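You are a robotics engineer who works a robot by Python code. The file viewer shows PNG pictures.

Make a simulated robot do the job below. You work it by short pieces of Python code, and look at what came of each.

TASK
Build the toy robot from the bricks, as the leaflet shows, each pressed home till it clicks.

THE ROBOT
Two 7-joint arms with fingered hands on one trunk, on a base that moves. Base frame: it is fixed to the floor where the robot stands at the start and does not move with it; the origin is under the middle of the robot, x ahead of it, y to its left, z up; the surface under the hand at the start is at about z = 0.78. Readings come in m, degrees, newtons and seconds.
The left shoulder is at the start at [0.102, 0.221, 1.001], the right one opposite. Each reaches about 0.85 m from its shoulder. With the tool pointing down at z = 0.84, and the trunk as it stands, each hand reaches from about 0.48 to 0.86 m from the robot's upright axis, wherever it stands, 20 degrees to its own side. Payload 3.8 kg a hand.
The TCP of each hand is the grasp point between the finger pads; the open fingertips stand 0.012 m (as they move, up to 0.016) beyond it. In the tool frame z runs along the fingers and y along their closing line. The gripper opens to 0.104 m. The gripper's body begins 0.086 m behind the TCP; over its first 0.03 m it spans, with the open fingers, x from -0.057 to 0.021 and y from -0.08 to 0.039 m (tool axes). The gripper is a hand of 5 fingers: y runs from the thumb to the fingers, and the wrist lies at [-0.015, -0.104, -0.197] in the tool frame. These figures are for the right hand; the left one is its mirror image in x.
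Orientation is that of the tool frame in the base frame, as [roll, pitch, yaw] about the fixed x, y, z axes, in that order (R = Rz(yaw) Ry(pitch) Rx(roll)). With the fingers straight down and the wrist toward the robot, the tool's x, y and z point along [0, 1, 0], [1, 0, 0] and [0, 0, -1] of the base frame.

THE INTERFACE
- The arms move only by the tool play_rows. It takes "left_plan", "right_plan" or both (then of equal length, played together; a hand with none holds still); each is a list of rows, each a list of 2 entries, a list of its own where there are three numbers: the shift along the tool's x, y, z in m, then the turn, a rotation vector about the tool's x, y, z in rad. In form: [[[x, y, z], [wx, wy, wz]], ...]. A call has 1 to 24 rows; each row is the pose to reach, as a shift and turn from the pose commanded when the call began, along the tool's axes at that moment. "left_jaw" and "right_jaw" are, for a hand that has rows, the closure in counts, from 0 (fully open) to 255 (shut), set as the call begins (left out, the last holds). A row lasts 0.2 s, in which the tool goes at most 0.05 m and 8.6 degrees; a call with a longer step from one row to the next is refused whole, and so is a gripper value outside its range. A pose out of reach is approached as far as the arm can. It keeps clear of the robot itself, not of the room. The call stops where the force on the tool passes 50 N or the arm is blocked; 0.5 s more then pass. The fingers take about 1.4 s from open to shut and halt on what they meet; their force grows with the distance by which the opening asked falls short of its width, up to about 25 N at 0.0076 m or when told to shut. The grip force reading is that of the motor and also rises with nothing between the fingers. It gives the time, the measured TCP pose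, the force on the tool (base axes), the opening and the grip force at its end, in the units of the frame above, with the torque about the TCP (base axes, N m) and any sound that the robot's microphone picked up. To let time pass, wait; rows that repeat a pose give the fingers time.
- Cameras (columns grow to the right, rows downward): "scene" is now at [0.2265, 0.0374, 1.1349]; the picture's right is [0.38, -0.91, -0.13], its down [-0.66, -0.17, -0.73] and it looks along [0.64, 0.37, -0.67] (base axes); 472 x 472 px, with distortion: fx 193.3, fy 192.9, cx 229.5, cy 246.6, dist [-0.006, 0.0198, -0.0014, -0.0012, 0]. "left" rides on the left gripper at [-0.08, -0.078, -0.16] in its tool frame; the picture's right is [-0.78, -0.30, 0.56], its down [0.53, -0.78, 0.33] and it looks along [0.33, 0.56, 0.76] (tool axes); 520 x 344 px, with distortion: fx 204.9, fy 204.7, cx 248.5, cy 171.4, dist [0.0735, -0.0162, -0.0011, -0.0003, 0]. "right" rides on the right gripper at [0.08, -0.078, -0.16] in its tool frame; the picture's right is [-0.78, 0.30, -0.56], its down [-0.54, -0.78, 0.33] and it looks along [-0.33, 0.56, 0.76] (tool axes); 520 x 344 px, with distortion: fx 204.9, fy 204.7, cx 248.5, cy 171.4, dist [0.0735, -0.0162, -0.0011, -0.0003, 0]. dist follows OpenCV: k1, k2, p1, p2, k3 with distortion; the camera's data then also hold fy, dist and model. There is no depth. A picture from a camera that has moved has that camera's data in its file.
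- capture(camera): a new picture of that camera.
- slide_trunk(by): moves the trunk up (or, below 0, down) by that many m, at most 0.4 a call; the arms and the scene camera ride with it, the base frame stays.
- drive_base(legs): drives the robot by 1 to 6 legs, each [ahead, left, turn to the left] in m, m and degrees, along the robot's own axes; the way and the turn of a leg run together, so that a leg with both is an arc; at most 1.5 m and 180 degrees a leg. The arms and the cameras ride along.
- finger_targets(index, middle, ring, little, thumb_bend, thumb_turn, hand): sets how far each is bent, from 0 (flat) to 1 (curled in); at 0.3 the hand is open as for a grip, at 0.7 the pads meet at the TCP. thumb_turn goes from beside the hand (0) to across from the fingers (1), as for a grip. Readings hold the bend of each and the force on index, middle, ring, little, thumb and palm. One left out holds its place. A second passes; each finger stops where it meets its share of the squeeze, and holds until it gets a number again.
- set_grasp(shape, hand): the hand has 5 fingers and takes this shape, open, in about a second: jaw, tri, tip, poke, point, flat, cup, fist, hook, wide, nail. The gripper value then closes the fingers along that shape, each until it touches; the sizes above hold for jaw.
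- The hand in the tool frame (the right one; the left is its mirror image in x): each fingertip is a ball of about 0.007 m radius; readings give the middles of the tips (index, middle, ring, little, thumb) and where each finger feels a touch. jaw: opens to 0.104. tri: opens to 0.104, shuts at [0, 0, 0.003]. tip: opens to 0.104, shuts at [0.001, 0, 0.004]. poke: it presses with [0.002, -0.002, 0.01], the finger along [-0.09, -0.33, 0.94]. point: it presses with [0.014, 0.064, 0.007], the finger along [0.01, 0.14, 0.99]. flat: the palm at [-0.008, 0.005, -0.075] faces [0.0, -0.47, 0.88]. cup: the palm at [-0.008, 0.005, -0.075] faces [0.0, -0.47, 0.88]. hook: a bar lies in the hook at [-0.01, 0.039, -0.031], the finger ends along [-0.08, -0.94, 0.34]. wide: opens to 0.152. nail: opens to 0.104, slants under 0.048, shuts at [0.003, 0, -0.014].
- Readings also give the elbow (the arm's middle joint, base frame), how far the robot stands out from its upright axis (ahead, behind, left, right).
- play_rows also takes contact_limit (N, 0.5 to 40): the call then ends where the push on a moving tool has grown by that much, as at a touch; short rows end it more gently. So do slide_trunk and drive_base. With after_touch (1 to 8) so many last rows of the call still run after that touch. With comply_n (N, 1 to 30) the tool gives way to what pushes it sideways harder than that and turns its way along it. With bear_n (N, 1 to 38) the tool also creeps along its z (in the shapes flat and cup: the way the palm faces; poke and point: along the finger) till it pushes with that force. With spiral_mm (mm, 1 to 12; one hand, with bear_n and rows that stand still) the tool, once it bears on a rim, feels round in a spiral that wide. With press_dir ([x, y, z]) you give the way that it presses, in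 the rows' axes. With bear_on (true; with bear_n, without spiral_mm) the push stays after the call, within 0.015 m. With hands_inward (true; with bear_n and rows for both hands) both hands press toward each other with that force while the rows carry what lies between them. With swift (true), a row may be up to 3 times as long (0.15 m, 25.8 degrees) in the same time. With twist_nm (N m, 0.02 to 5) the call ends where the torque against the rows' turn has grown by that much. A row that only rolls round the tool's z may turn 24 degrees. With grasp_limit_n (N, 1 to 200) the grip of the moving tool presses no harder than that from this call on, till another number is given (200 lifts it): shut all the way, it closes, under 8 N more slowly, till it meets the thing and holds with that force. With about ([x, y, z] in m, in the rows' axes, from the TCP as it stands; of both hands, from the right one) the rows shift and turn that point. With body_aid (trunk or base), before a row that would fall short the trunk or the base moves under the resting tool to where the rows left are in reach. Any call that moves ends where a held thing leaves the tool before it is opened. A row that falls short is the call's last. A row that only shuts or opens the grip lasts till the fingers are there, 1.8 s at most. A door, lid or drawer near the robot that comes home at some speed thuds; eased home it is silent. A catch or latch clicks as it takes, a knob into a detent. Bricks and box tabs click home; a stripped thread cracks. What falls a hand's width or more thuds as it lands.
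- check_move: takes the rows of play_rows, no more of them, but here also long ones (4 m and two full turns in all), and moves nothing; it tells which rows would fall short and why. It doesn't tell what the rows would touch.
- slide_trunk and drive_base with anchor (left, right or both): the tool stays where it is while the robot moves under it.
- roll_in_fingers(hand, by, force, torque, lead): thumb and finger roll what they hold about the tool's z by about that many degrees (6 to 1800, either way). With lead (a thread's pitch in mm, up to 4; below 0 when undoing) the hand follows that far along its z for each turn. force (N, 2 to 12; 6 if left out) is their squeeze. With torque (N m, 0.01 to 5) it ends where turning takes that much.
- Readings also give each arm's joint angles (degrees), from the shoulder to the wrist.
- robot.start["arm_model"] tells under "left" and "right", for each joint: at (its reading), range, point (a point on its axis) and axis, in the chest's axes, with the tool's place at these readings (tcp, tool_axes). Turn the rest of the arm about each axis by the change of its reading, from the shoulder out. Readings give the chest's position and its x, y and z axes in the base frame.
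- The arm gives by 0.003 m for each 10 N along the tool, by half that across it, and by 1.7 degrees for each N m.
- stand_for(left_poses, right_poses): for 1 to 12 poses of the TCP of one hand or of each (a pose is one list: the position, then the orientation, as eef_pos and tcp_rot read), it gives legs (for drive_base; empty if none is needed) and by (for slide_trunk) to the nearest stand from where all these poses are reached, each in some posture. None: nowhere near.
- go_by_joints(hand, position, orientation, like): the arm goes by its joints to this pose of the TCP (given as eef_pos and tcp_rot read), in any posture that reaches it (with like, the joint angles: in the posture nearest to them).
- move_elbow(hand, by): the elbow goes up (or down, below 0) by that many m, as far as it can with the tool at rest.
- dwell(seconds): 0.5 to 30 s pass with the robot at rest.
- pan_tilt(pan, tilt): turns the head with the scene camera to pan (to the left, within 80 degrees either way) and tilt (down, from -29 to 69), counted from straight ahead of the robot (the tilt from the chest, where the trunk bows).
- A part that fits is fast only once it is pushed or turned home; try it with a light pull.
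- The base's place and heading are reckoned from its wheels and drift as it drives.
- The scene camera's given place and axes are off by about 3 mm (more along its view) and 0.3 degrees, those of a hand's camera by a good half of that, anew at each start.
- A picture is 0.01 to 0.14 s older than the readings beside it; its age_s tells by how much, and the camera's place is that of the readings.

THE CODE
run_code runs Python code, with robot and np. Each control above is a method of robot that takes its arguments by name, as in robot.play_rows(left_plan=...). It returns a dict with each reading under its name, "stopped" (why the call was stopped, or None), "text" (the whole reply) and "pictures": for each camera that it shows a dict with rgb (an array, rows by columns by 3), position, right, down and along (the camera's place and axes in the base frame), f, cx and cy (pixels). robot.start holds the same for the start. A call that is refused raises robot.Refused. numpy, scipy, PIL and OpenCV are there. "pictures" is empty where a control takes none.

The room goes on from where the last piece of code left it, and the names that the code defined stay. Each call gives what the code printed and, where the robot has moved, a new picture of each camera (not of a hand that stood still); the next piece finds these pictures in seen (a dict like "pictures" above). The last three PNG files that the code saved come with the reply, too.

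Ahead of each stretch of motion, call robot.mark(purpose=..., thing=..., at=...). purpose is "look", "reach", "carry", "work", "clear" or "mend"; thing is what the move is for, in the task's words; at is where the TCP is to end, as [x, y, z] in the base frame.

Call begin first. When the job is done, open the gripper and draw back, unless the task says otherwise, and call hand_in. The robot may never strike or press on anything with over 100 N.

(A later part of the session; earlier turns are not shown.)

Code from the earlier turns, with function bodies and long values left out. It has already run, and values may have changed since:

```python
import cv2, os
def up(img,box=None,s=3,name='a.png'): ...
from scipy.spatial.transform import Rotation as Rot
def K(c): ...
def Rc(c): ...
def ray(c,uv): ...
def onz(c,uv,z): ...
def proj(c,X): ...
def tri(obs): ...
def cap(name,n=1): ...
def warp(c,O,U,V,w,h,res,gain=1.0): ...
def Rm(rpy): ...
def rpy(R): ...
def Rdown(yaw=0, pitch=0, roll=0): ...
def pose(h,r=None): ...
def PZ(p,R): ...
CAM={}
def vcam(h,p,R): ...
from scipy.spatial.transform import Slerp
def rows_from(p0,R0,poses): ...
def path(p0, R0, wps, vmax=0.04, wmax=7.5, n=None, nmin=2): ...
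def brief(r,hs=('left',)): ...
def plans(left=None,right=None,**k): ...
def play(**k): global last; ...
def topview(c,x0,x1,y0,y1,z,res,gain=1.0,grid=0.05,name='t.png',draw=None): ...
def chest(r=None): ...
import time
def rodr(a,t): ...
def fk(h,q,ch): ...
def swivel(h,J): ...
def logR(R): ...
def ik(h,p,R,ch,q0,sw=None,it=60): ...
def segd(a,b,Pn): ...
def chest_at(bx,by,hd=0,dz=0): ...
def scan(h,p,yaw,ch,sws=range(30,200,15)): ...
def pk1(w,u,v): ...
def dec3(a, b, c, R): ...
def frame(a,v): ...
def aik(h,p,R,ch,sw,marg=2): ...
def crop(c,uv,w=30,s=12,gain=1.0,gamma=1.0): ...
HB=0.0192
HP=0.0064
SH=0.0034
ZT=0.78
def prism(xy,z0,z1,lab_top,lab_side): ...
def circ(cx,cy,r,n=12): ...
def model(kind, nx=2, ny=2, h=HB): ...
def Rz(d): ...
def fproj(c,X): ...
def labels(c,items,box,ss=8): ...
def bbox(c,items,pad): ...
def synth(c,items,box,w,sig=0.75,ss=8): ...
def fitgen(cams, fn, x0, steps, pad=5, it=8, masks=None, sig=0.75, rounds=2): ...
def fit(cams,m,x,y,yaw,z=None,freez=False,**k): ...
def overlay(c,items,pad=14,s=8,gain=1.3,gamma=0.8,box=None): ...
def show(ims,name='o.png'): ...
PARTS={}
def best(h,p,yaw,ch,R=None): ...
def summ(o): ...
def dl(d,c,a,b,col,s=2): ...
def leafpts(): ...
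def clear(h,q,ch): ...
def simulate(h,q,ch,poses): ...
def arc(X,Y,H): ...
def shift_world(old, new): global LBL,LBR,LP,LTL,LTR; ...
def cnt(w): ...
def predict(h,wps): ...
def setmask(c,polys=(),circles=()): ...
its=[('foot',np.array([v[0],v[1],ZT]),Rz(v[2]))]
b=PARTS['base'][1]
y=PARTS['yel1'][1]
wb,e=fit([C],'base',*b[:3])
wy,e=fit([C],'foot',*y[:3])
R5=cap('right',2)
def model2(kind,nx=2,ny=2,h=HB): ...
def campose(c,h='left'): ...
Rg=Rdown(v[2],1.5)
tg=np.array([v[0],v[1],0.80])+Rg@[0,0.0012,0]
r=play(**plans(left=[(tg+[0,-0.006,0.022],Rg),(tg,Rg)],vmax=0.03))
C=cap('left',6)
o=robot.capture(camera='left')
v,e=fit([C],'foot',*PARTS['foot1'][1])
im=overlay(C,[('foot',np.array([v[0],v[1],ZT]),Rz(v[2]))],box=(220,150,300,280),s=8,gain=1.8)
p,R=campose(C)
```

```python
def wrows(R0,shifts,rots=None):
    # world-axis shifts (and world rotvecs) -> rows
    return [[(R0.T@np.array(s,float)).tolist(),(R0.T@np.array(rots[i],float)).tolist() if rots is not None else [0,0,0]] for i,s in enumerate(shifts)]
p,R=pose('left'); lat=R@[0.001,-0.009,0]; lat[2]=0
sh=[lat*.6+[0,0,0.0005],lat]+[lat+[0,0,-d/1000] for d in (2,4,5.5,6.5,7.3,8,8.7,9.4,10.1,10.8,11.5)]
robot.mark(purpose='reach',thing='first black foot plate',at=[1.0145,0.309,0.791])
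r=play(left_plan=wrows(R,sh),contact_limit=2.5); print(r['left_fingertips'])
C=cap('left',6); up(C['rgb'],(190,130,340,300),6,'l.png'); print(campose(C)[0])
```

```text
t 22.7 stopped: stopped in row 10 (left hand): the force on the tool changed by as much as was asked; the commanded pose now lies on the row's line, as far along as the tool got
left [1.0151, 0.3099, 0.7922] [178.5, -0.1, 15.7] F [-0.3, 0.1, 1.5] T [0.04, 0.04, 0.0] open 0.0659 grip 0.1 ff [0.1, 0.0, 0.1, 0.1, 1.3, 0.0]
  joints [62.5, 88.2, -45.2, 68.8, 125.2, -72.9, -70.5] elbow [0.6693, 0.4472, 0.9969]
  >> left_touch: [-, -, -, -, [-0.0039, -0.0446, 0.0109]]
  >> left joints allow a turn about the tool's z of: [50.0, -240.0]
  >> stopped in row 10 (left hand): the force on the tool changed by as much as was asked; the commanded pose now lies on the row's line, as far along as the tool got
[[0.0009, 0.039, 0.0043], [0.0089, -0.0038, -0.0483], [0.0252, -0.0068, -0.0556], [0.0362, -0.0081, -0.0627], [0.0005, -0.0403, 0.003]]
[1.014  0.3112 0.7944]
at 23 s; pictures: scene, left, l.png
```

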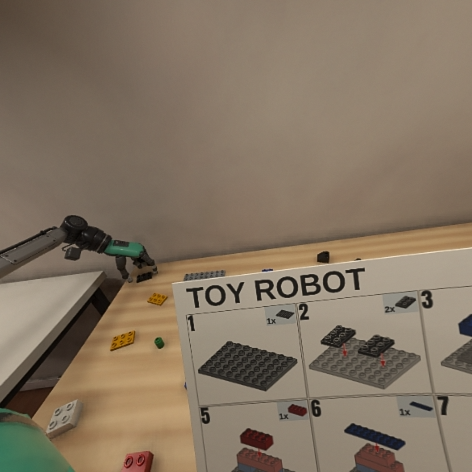

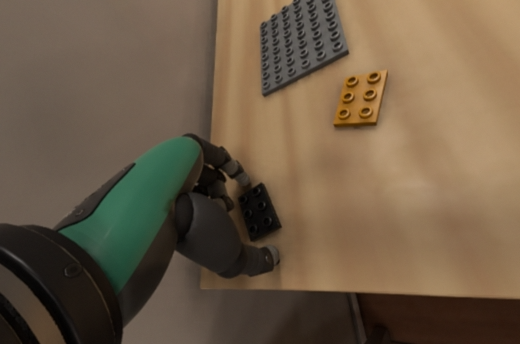

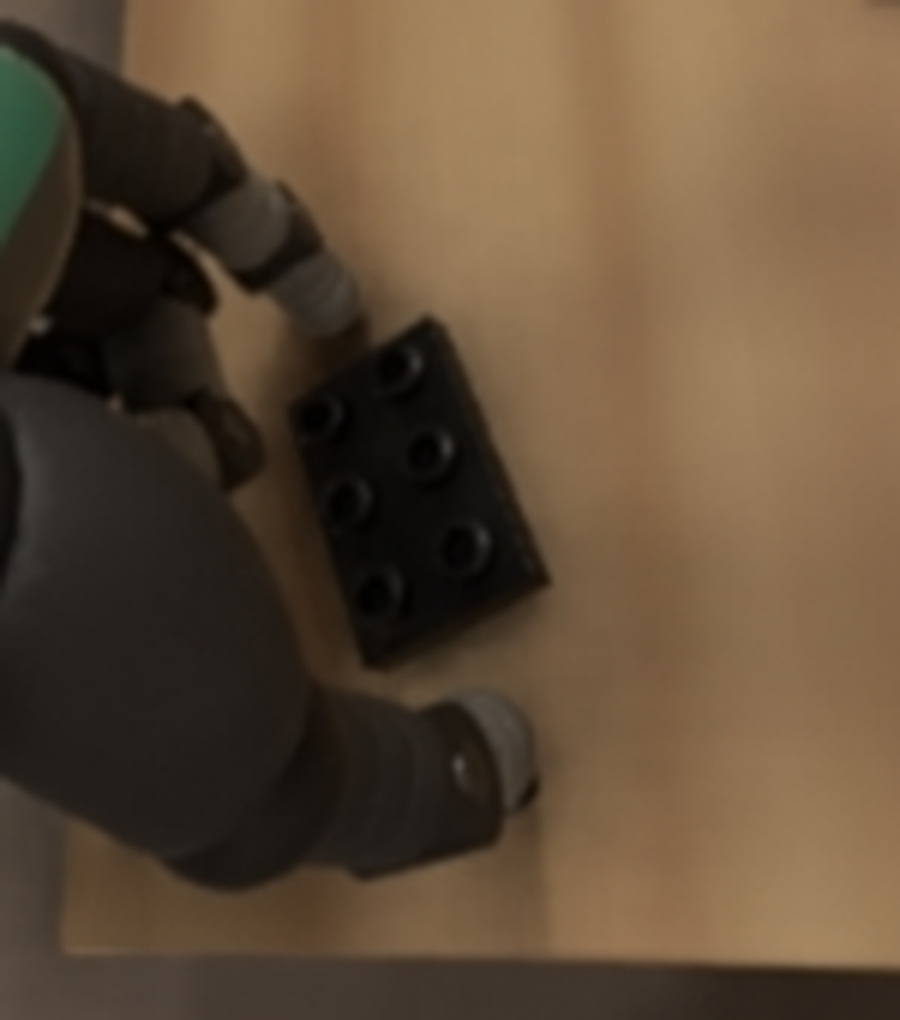

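```python
def intool(c,p,R):
    pp,RR=campose(c); return RR.T@(p-pp),RR.T@R
setmask(C,[[(230,244),(262,245),(266,243),(275,242),(282,246),(286,268),(276,273),(250,279),(230,282)]],[(243,178,9)])
v,e=fit([C],'foot',*PARTS['foot1'][1],z=0.782); print(v,e, intool(C,np.array([v[0],v[1],0.782]),Rz(v[2]))[0])
print(fit([C],'foot',*v,z=0.782,freez=True))
print(fit([C],'base',*wb,z=0.782,freez=True),fit([C],'foot',*wy,z=0.782,freez=True))
Cg=C
robot.mark(purpose='reach',thing='first black foot plate',at=[1.0151,0.3099,0.7922])
r=play(left_plan=[[[0,0,0],[0,0,0]]],left_jaw=255,grasp_limit_n=12); print(r['left_fingertips'])
C=cap('left',6); up(C['rgb'],(190,130,340,300),6,'l.png'); print(campose(C)[0])
```

```text
[  1.0145   0.3105 -73.8466] 9.129483912899998 [0.0002 0.0005 0.0125]
(array([  1.0145,   0.3105, -73.8466,   0.782 ]), np.float64(8.81327630966049))
(array([ 0.941 ,  0.1099, -4.2935,  0.7829]), np.float64(8.062487236141198)) (array([ 0.9043,  0.2365, 64.6175,  0.783 ]), np.float64(11.095198845693984))
t 24.6 stopped: None
left [1.0136, 0.3118, 0.7944] [178.3, -0.2, 15.9] F [-0.9, -0.2, 5.1] T [-0.01, -0.01, -0.02] open 0.036 grip 5.5 ff [6.0, 0.0, 0.1, 0.0, 3.6, 0.1]
  joints [62.6, 88.3, -45.1, 68.7, 125.3, -73.0, -70.5] elbow [0.6703, 0.4506, 0.9982]
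  >> left_mean force: [-0.19, 0.31, 2.18]
  >> left_touch: [[0.0007, 0.0202, 0.0098], -, -, -, [0.0007, -0.026, 0.0083]]
  >> right_mean force: [0.1, 0.02, 0.04]
  >> left joints allow a turn about the tool's z of: [50.0, -240.0]
[[-0.0004, 0.0198, 0.0042], [0.0094, -0.0036, -0.0517], [0.0251, -0.0065, -0.0584], [0.0357, -0.0063, -0.0646], [0.0007, -0.0297, 0.0035]]
[1.0148 0.3112 0.7963]
at 25 s; pictures: scene, left, l.png
```

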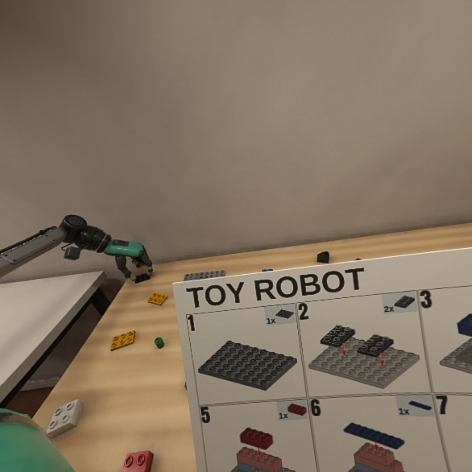

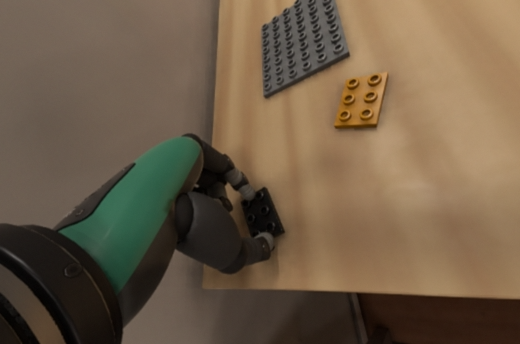

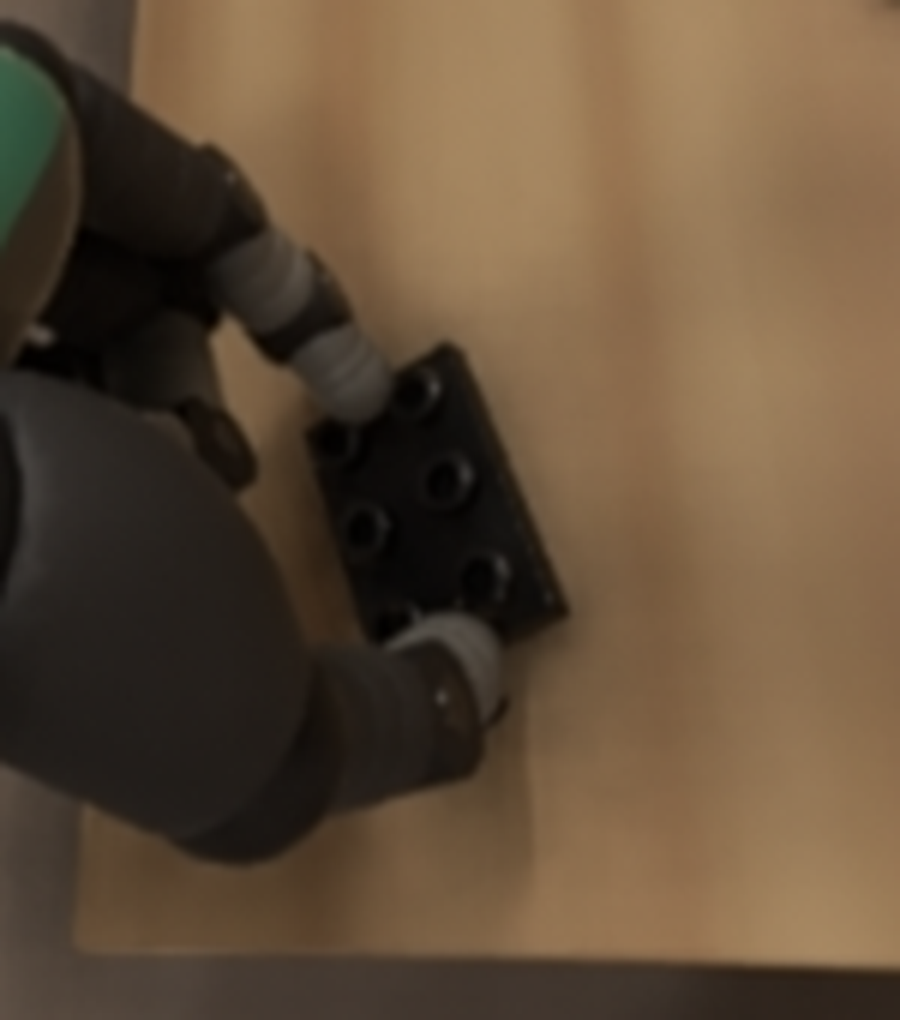

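```python
p,R=pose('left')
robot.mark(purpose='mend',thing='first black foot plate',at=[1.0145,0.314,0.822])
pre=[(p+[0,0,0.001],R),(p+[0,0,0.004],R),(p+[0,0,0.014],R)]
ps=pre+path(p+[0,0,0.014],R,[([1.0145,0.314,0.824],Rdown(16))])
r=play(left_plan=rows_from(p,R,ps),left_jaw=cnt(0.075))
last=robot.set_grasp(shape='nail',hand='left'); print(last['left_fingertips'],last['left_opening'],last['left_bend'])
C=cap('left',6); up(C['rgb'],(170,110,380,320),5,'l.png')
v,e=fit([C],'foot',1.0135,0.315,-74,z=0.782); print(v,e, intool(C,np.array([v[0],v[1],0.782]),Rz(v[2]))[0],campose(C)[0])
```

```text
t 29.8 stopped: None
left [1.0152, 0.3141, 0.8226] [179.9, 0.0, 105.7] F [0.6, -0.5, 0.7] T [0.02, 0.0, -0.02] open 0.0721 grip 0.0 ff [0.0, 0.0, 0.0, 0.1, 0.1, 0.0]
  joints [34.6, 112.0, -29.0, 105.1, 73.1, -53.1, 65.8] elbow [0.6281, 0.4541, 1.1038]
  >> left joints allow a turn about the tool's z of: [130.0, -140.0]
[[-0.0019, 0.058, 0.0022], [0.0082, -0.0032, -0.0468], [0.0253, -0.0065, -0.0552], [0.0372, -0.0088, -0.0618], [0.0002, -0.0592, 0.0008]] 0.0896 [0.32, 0.93, 0.95, 0.96, 0.36, 0.98]
[  1.0109   0.3171 -73.9418] 8.375217445858878 [ 0.0043 -0.003   0.0415] [1.0149 0.3137 0.8235]
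at 31 s; pictures: scene, left, l.png
```

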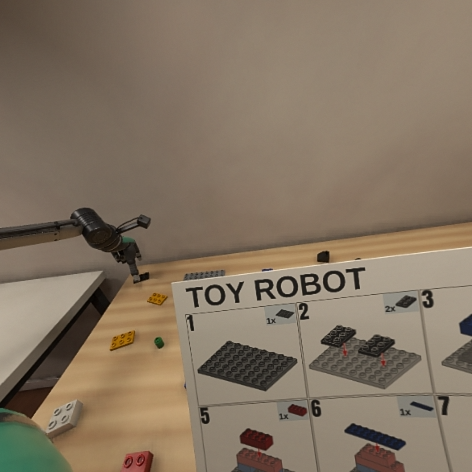

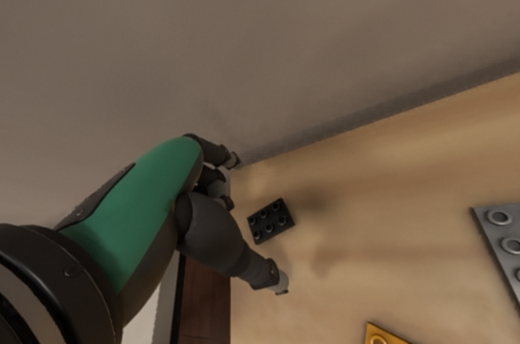

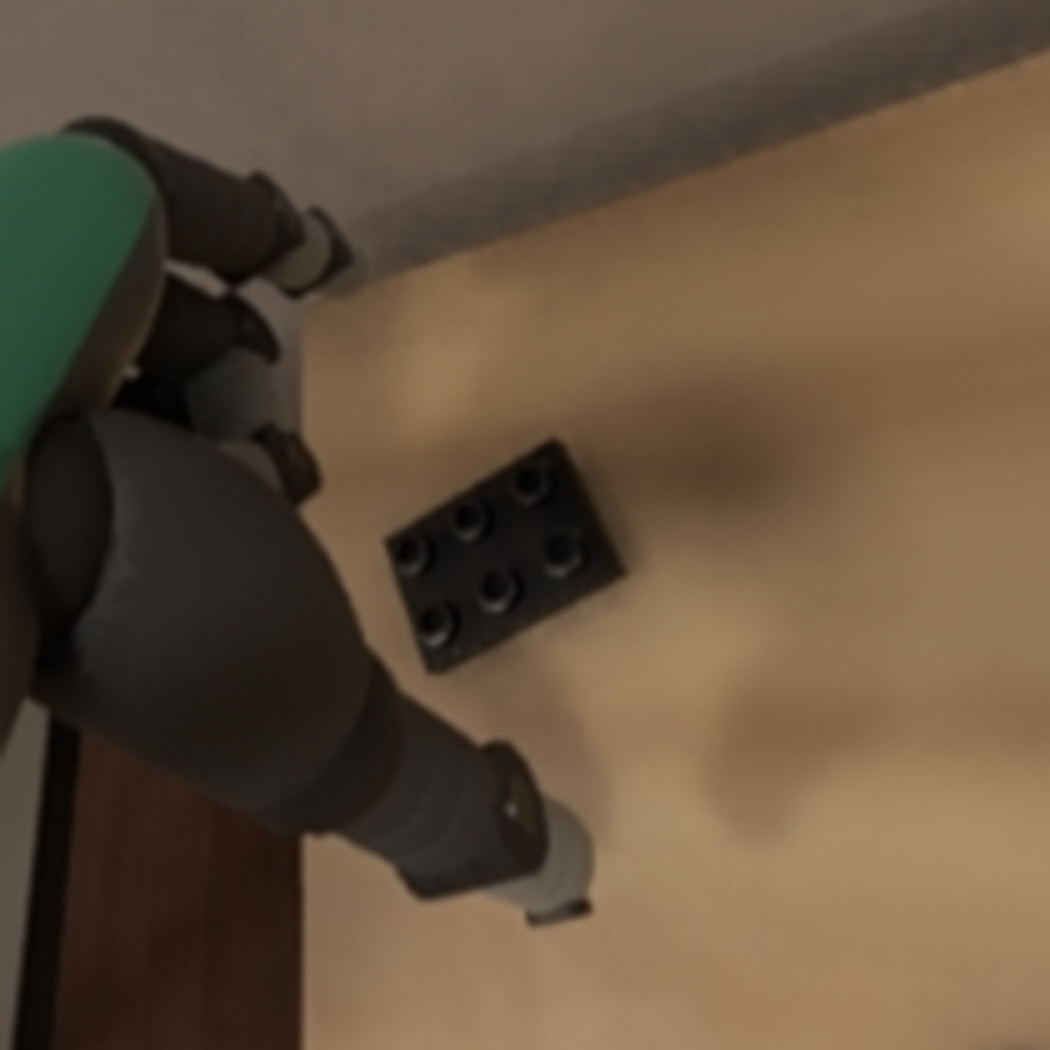

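```python
PARTS['foot1']=('foot',v)
p,R=pose('left'); d=R@[0.004,-0.0025,0.018]
robot.mark(purpose='reach',thing='first black foot plate',at=[v[0],v[1],0.785])
r=play(left_plan=wrows(R,[d*f for f in (0.15,0.4,0.7,0.9,1)]),left_jaw=cnt(0.043)); print(r['left_fingertips'],r['left_bend'])
C=cap('left',6); up(C['rgb'],(190,130,340,300),6,'l.png')
S6=cap('scene',4); show([crop(S6,(143,262),30,12,1.5,0.8)],'s.png')
```

```text
t 32.9 stopped: None
left [1.0117, 0.3159, 0.8027] [179.9, -0.1, 105.7] F [0.2, 0.6, -0.2] T [0.0, 0.02, -0.06] open 0.0433 grip 0.0 ff [0.1, 0.0, 0.1, 0.1, 0.0, 0.1]
  joints [34.2, 111.4, -31.4, 105.8, 70.5, -51.1, 68.0] elbow [0.6305, 0.4544, 1.1013]
  >> left joints allow a turn about the tool's z of: [130.0, -140.0]
[[-0.001, 0.0289, -0.0138], [0.0082, -0.0032, -0.0468], [0.0253, -0.0065, -0.0552], [0.0364, -0.0083, -0.0621], [-0.0003, -0.0289, -0.0154]] [0.63, 0.93, 0.95, 0.96, 0.41, 1.0]
at 33 s; pictures: scene, left, l.png, s.png
```

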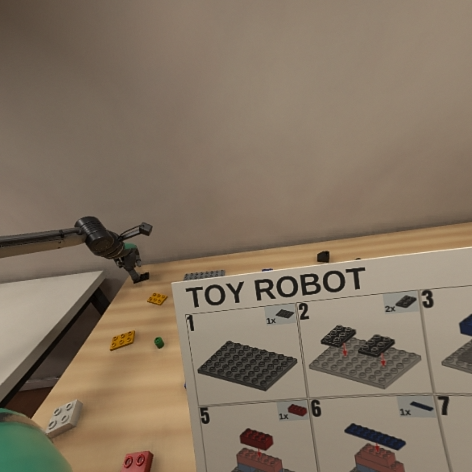

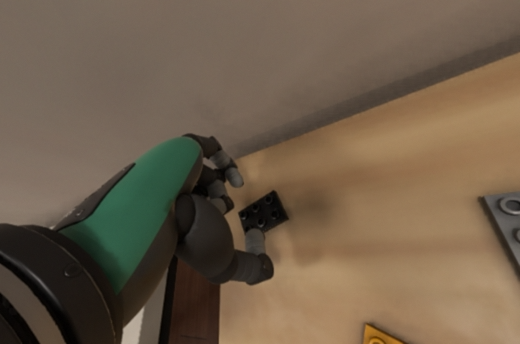

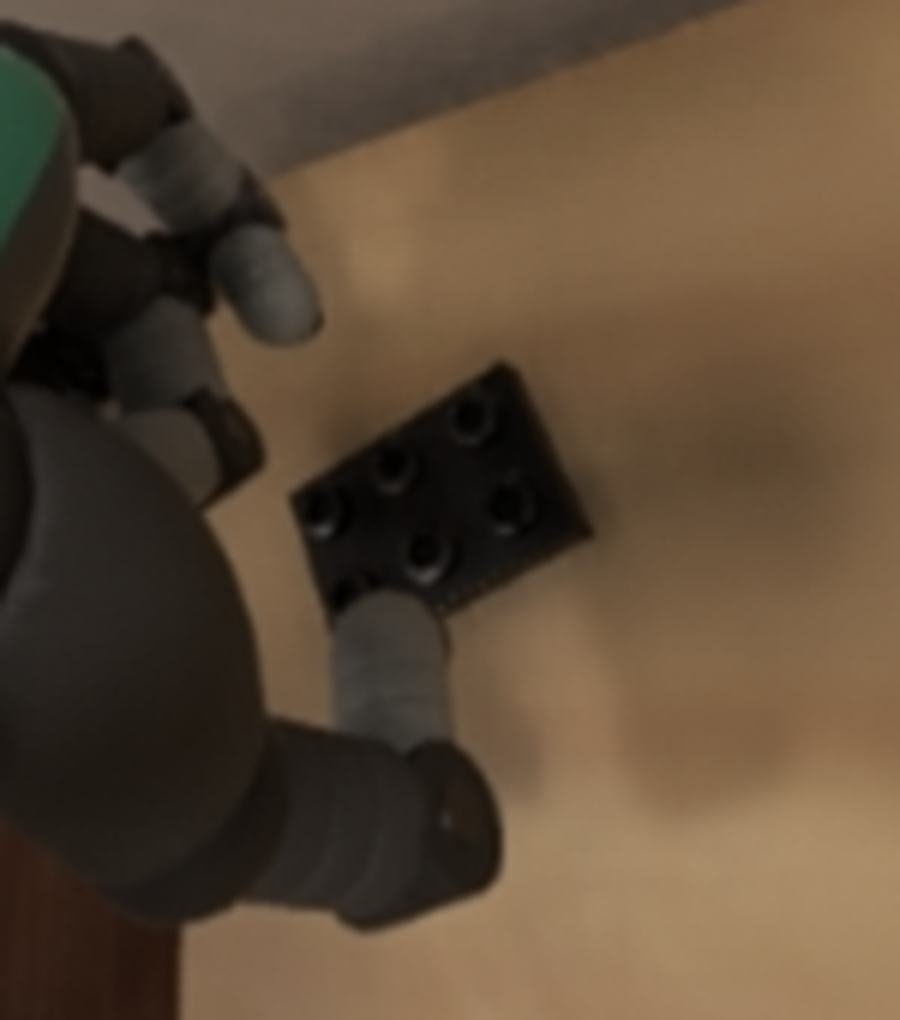

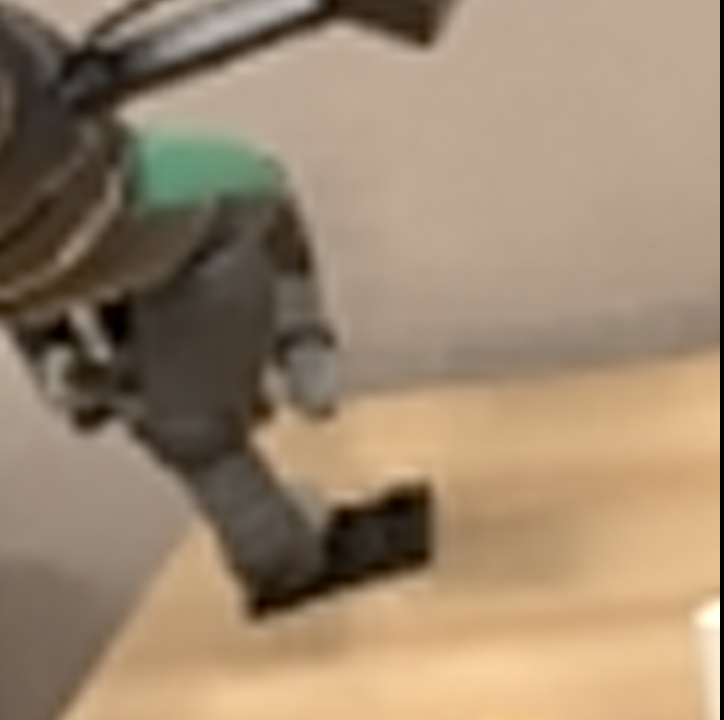

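```python
setmask(C,[[(244,228),(264,228),(268,260),(244,260)]])
v,e=fit([C],'foot',*v,z=0.782); q=intool(C,np.array([v[0],v[1],0.782]),Rz(v[2]))[0]; print(v,e,q,campose(C)[0])
p,R=pose('left'); lat=R@[q[0]+0.0006,q[1],0]; lat[2]=0
sh=[lat*min(1,d/10)+[0,0,-d/1000] for d in (4,9,14,19,23,25.5,27,28,29,30,31,32,33,34)]
r=play(left_plan=wrows(R,sh),contact_limit=3); print(r['left_fingertips'])
C=cap('left',6); up(C['rgb'],(190,130,340,300),6,'l.png'); print(campose(C)[0])
```

```text
[  1.0102   0.3168 -74.52  ] 7.229813848347322 [ 0.0018 -0.0009  0.0227] [1.0116 0.3152 0.8047]
t 36.2 stopped: stopped in row 14 (left hand): the force on the tool changed by as much as was asked; the commanded pose now lies on the row's line, as far along as the tool got
left [1.011, 0.3176, 0.7744] [179.8, -0.1, 105.7] F [0.3, -0.3, 2.5] T [-0.02, -0.05, 0.04] open 0.0432 grip 0.1 ff [1.8, 0.1, 0.0, 0.0, 0.0, 0.0]
  joints [33.1, 109.5, -34.1, 105.9, 65.9, -48.6, 71.4] elbow [0.6362, 0.4546, 1.0917]
  >> left_touch: [[-0.0046, 0.0248, -0.0054], -, -, -, -]
  >> left joints allow a turn about the tool's z of: [140.0, -60.0]
  >> stopped in row 14 (left hand): the force on the tool changed by as much as was asked; the commanded pose now lies on the row's line, as far along as the tool got
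[[-0.001, 0.0289, -0.0138], [0.0077, -0.0037, -0.047], [0.0253, -0.0065, -0.0552], [0.0364, -0.0083, -0.0621], [-0.0003, -0.0289, -0.0154]]
[1.01   0.3176 0.7749]
at 36 s; pictures: scene, left, l.png
```

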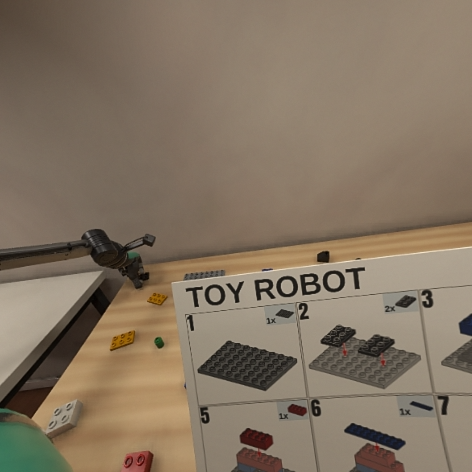

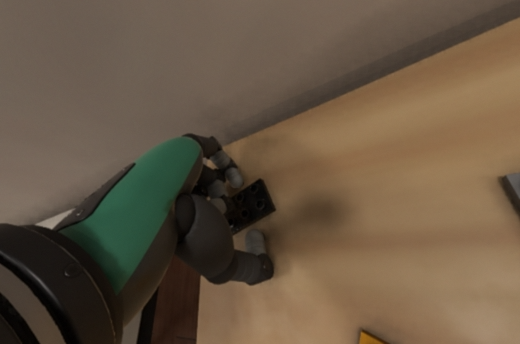

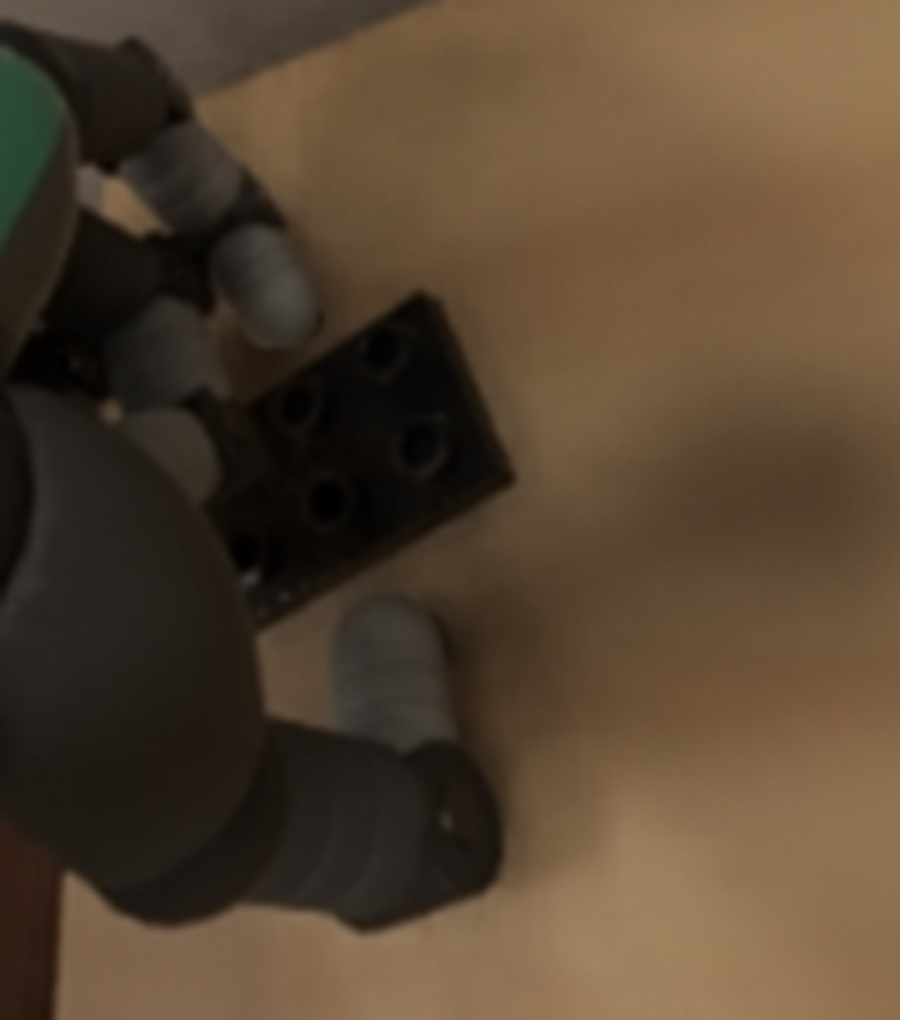

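```python
row=[[0,0,0.0005],[-np.radians(1.3),0,0]]
r=play(left_plan=[row,row],left_jaw=255,grasp_limit_n=5,bear_n=3); print(r['left_fingertips'])
C=cap('left',6); up(C['rgb'],(190,130,340,300),6,'l.png'); print(campose(C)[0])
```

```text
t 37.1 stopped: None
left [1.0093, 0.3183, 0.7746] [178.7, -0.2, 105.6] F [-0.1, 0.0, 2.4] T [-0.02, 0.02, 0.01] open 0.0302 grip 4.1 ff [1.2, 0.0, 0.0, 0.1, 1.6, 0.1]
  joints [33.3, 110.0, -34.9, 106.9, 63.9, -48.1, 73.5] elbow [0.6351, 0.456, 1.0919]
  >> left_touch: [[-0.0033, 0.0125, -0.0094], -, -, -, [0.0, -0.0251, -0.0099]]
  >> left joints allow a turn about the tool's z of: [20.0, -70.0]
[[-0.0025, 0.0194, -0.0137], [0.0077, -0.0037, -0.047], [0.0253, -0.0065, -0.0552], [0.0364, -0.0083, -0.0621], [-0.0021, -0.0259, -0.0149]]
[1.0106 0.3164 0.7743]
at 37 s; pictures: scene, left, l.png
```

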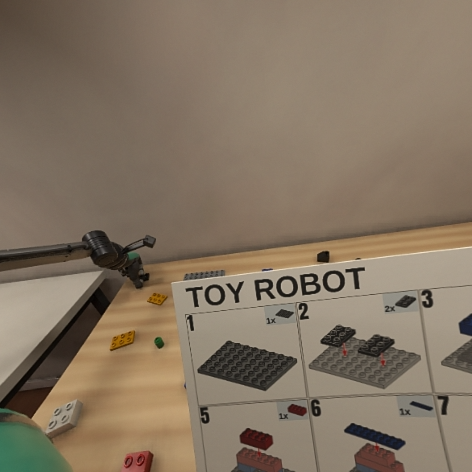

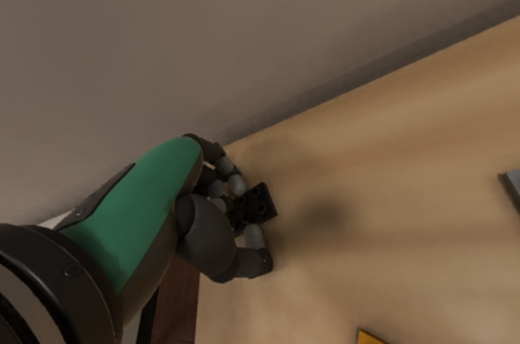

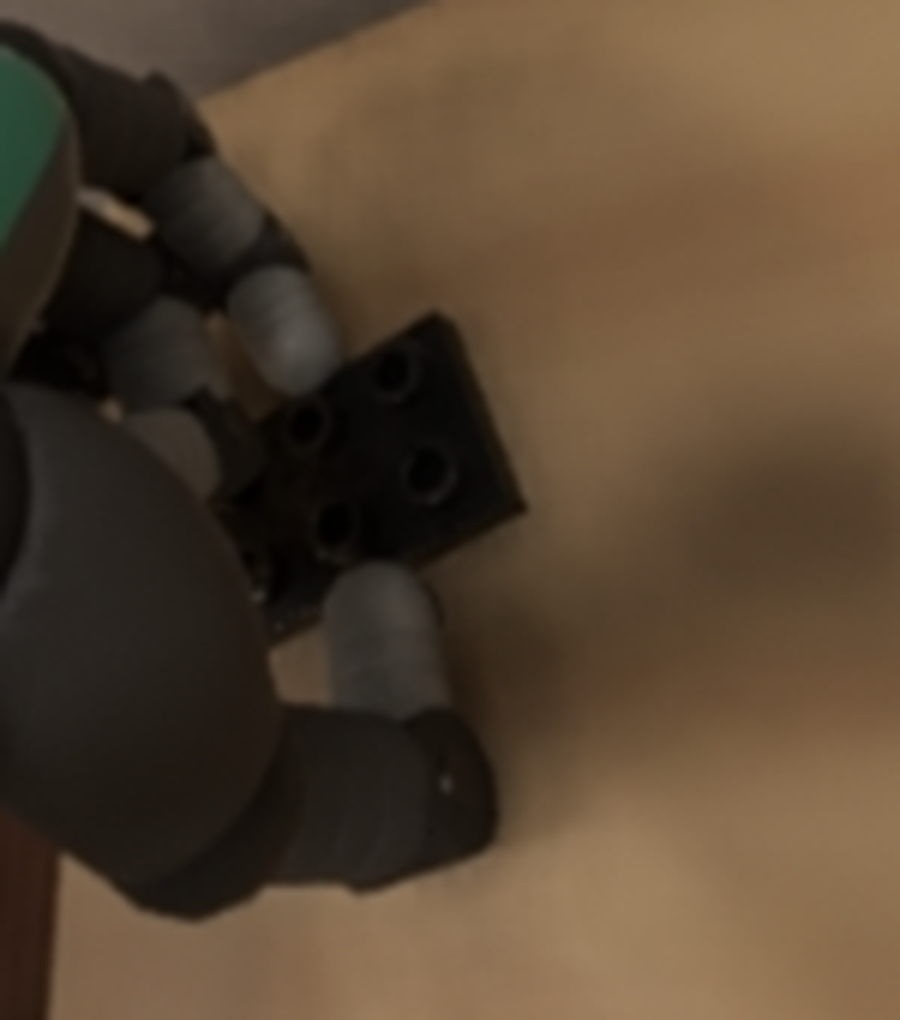

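```python
Cg=C
p,R=pose('left')
robot.mark(purpose='carry',thing='first black foot plate',at=[0.933,0.142,0.781])
r=play(left_plan=wrows(R,[[0,0,d/1000] for d in (0,2,6,13,21,28)])); print(r['left_fingertips'])
C=cap('left',6); up(C['rgb'],(190,130,340,300),6,'l.png'); print(campose(C)[0])
```

```text
t 38.7 stopped: None
left [1.0093, 0.318, 0.8003] [178.7, -0.2, 105.6] F [-0.2, 0.5, -0.5] T [-0.02, -0.01, -0.01] open 0.025 grip 4.8 ff [5.9, 0.0, 0.1, 0.0, 5.9, 0.0]
  joints [35.1, 112.5, -33.6, 107.4, 68.3, -49.5, 70.5] elbow [0.6263, 0.4548, 1.1048]
  >> left_touch: [[-0.0001, 0.0148, -0.0084], -, -, -, [0.0007, -0.0169, -0.0064]]
  >> left joints allow a turn about the tool's z of: [140.0, -160.0]
[[-0.0024, 0.0201, -0.0134], [0.0083, -0.0036, -0.0572], [0.0251, -0.0062, -0.0635], [0.0355, -0.0061, -0.0683], [-0.0022, -0.0229, -0.0143]]
[1.0096 0.3165 0.8012]
at 39 s; pictures: scene, left, l.png
```

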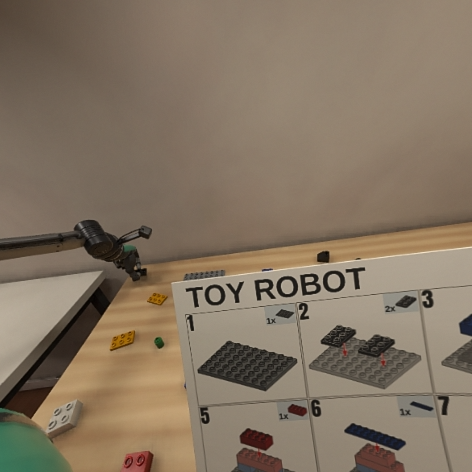

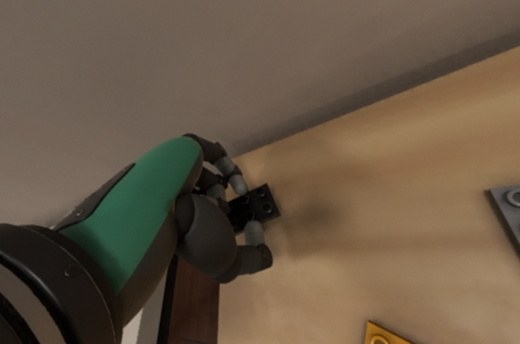

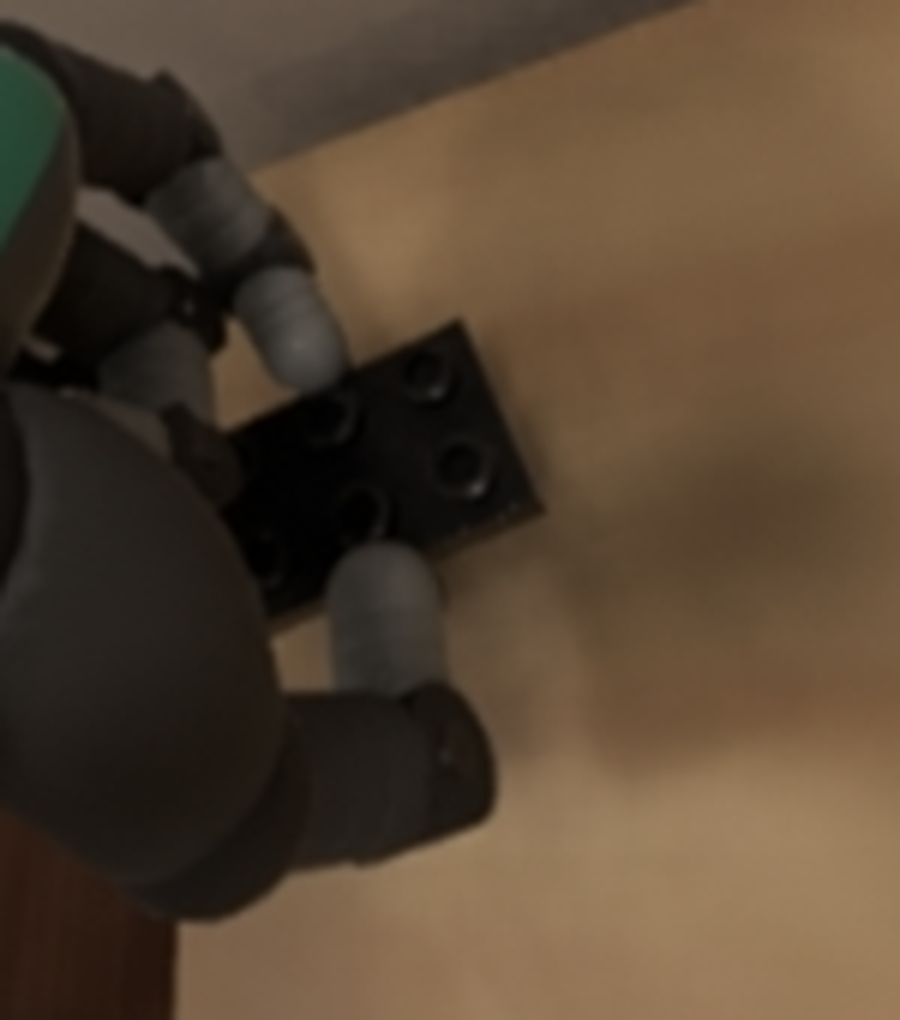

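```python
def rv(d): return Rot.from_rotvec(np.radians(d)).as_matrix()
FLIP=np.diag([1.,-1,-1])
def held_items(m,x,c):
    p,R=campose(c); return [(m,p+R@x[:3],R@rv([x[3],x[4],0])@rv([0,0,x[5]])@FLIP)]
def fit_held(c,m,x0,free=(0,1,2,3,4,5),**k):
    x0=np.array(x0,float); free=list(free); st=np.array([3e-4,3e-4,3e-4,1,1,.7])
    def full(v): x=x0.copy(); x[free]=v; return x
    v,e=fitgen([c],lambda v,c:held_items(m,full(v),c),x0[free],st[free],**k); return full(v),e
C=cap('left',16)
def P6(pts): return [(190+x/6,130+y/6) for x,y in pts]
HM=[P6([(0,300),(170,300),(225,290),(290,250),(350,340),(362,385),(330,400),(290,405),(262,395),(232,425),(255,470),(240,510),(270,590),(285,650),(290,700),(0,700)]),P6([(318,600),(335,548),(385,528),(430,548),(458,590),(462,700),(318,700)])]
setmask(C,HM)
t0=time.time()
for z0,ry in ((-0.003,0),(-0.001,0),(-0.003,8),(-0.003,-8)):
    x,e=fit_held(C,'foot',[0,-0.001,z0,0,ry,0],it=12,pad=4); print(x,round(e,2))
print(time.time()-t0)
im=overlay(C,held_items('foot',x,C),10,12,gain=2.5,gamma=0.7); show([im])
show([crop(C,(254,205),36,12,3,0.6)],'a.png')
ch=chest()
for yaw in (-94.3,85.7):
    print(yaw,[(sw,q.round().tolist()) for sw in (50,70,90,110,130) for q in aik('left',np.array([.935,.142,.79]),Rdown(yaw),ch,sw,0)[:1]])
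```

```text
[ 0.0015 -0.0001 -0.0007  1.0565 14.2321 -0.2963] 5.23
[ 0.0015 -0.     -0.0007  0.7996 14.0566 -0.1928] 5.21
[ 0.0016  0.     -0.0005  1.0113 14.1084 -0.2765] 5.22
[ 0.0014 -0.0002 -0.0008  1.1682 14.0952 -0.2902] 5.2
11.70186996459961
-94.3 [(50, [38.0, 57.0, 4.0, 95.0, 90.0, -95.0, -54.0]), (70, [40.0, 72.0, -11.0, 95.0, 104.0, -81.0, -55.0]), (90, [95.0, 84.0, -78.0, 95.0, 120.0, -68.0, -61.0]), (110, [-9.0, 106.0, 14.0, 95.0, 139.0, -57.0, -71.0]), (130, [-5.0, 121.0, -2.0, 95.0, 163.0, -51.0, -86.0])]
85.7 [(110, [134.0, 55.0, -126.0, 98.0, 86.0, -107.0, 152.0]), (130, [-30.0, 137.0, 30.0, 98.0, 100.0, -93.0, 152.0])]
at 39 s; pictures: o.png, a.png
```

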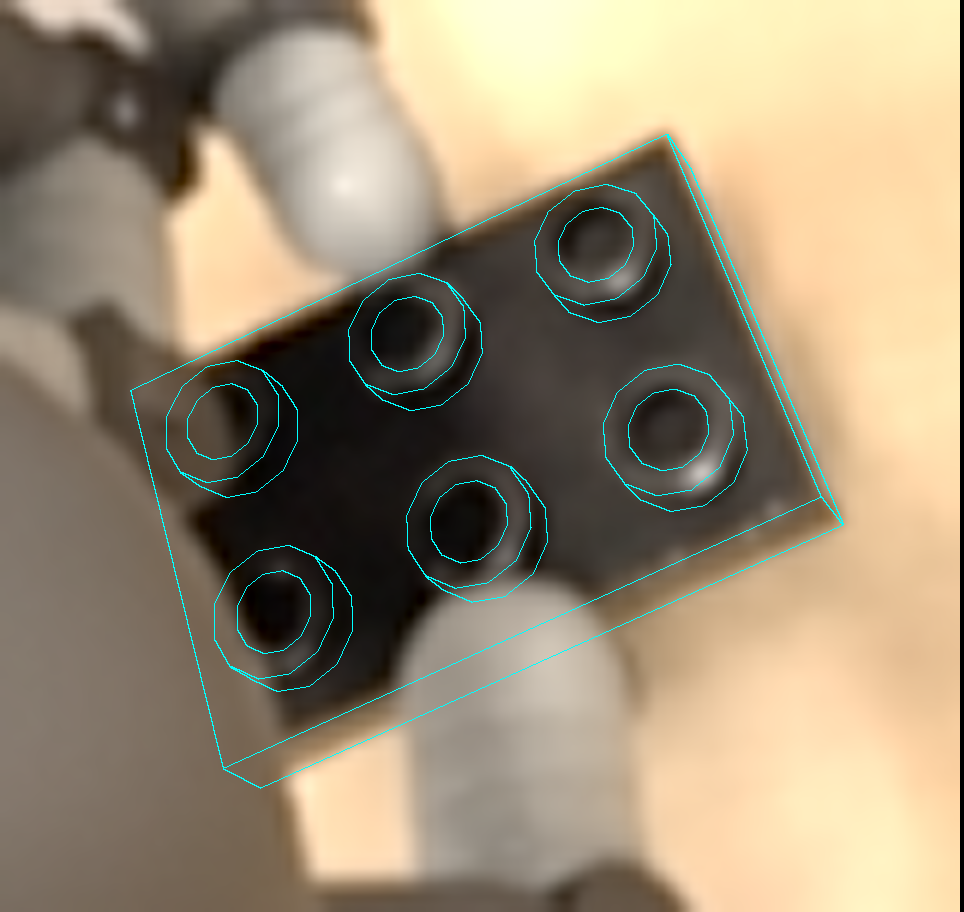

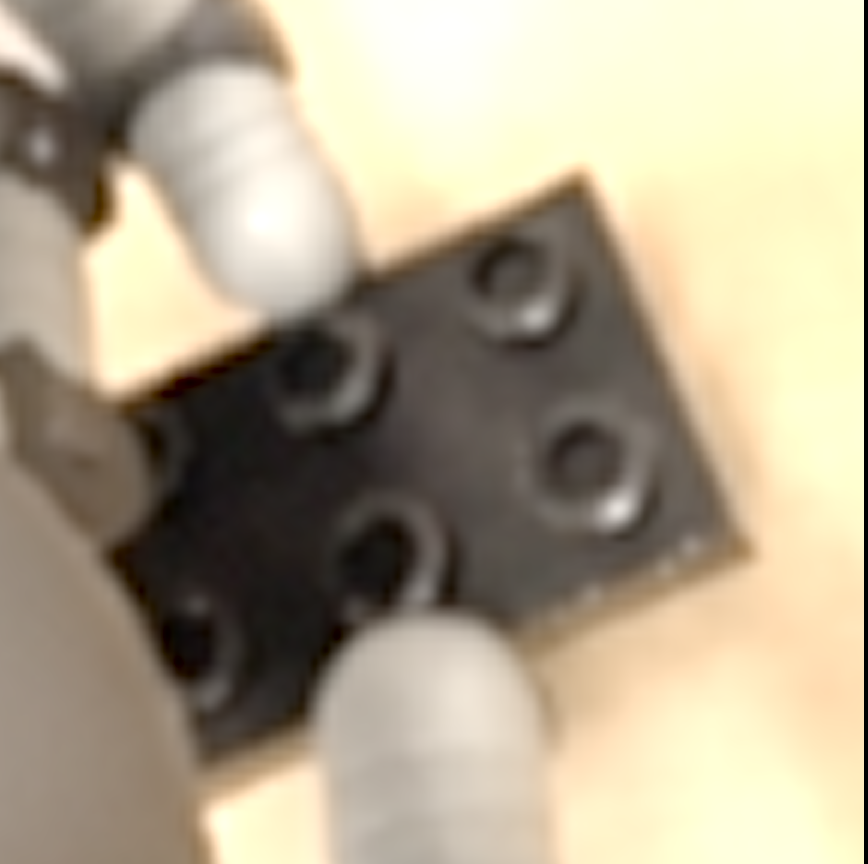

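```python
xh=x.copy(); xh[2]=-0.0015
BASE=np.array([0.941,0.110,-4.3,0.780])
def on_base(B,dx,dy,dz,yaw=0): return np.array([B[0],B[1],B[3]])+Rz(B[2])@[dx,dy,dz],Rz(B[2]+yaw)
def heldR(x): return rv([x[3],x[4],0])@rv([0,0,x[5]])@FLIP
def tool_for(x,pp,Rp):
    R=Rp@heldR(x).T; return pp-R@x[:3],R
pp,Rp=on_base(BASE,-0.008,0.032,HP+SH+0.012)
pt,Rt=tool_for(xh,pp,Rp); print(pt,rpy(Rt))
p,R=pose('left'); Rmid=Slerp([0,1],Rot.from_matrix([R,Rt]))([0.15,0.9]).as_matrix()
wp=[(p+[-0.008,-0.015,0.022],Rmid[0]),(pt+[0.004,0.01,0.02],Rmid[1]),(pt,Rt)]
predict('left',wp)
pl=plans(left=wp,vmax=0.025,wmax=6.5); print(len(pl['left_plan']))
robot.mark(purpose='carry',thing='first black foot plate',at=list(pt-[0,0,0.015]))
r=play(**pl); print(r['left_fingertips'])
C=cap('left',12); up(C['rgb'],(170,110,380,320),5,'l.png'); print(campose(C)[0])
```

```text
[0.9337 0.1425 0.8007] [178.8077  14.0942  -4.7376]
ok True min gaps [ 87. 132. 162. 283. 319. 299. 250. 310.] q end [ 64.  70. -35.  81. 114. -90. -54.] swivel 72
18
t 42.7 stopped: None
left [0.933, 0.1419, 0.8009] [178.6, 14.2, -4.9] F [0.1, -0.2, 0.6] T [-0.01, 0.0, -0.01] open 0.0249 grip 5.1 ff [6.1, 0.0, 0.1, 0.1, 5.9, 0.0]
  joints [64.1, 69.6, -34.5, 80.8, 113.4, -90.9, -53.5] elbow [0.7141, 0.3939, 0.9372]
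  >> left_touch: [[0.0029, 0.0146, -0.0068], -, -, -, [0.0007, -0.017, -0.0063]]
  >> left joints allow a turn about the tool's z of: [40.0, -220.0]
[[-0.0024, 0.0201, -0.0134], [0.0083, -0.0036, -0.0572], [0.0246, -0.0048, -0.064], [0.0355, -0.0061, -0.0683], [-0.0015, -0.0219, -0.0158]]
[0.934  0.1391 0.8019]
at 43 s; pictures: scene, left, l.png
```

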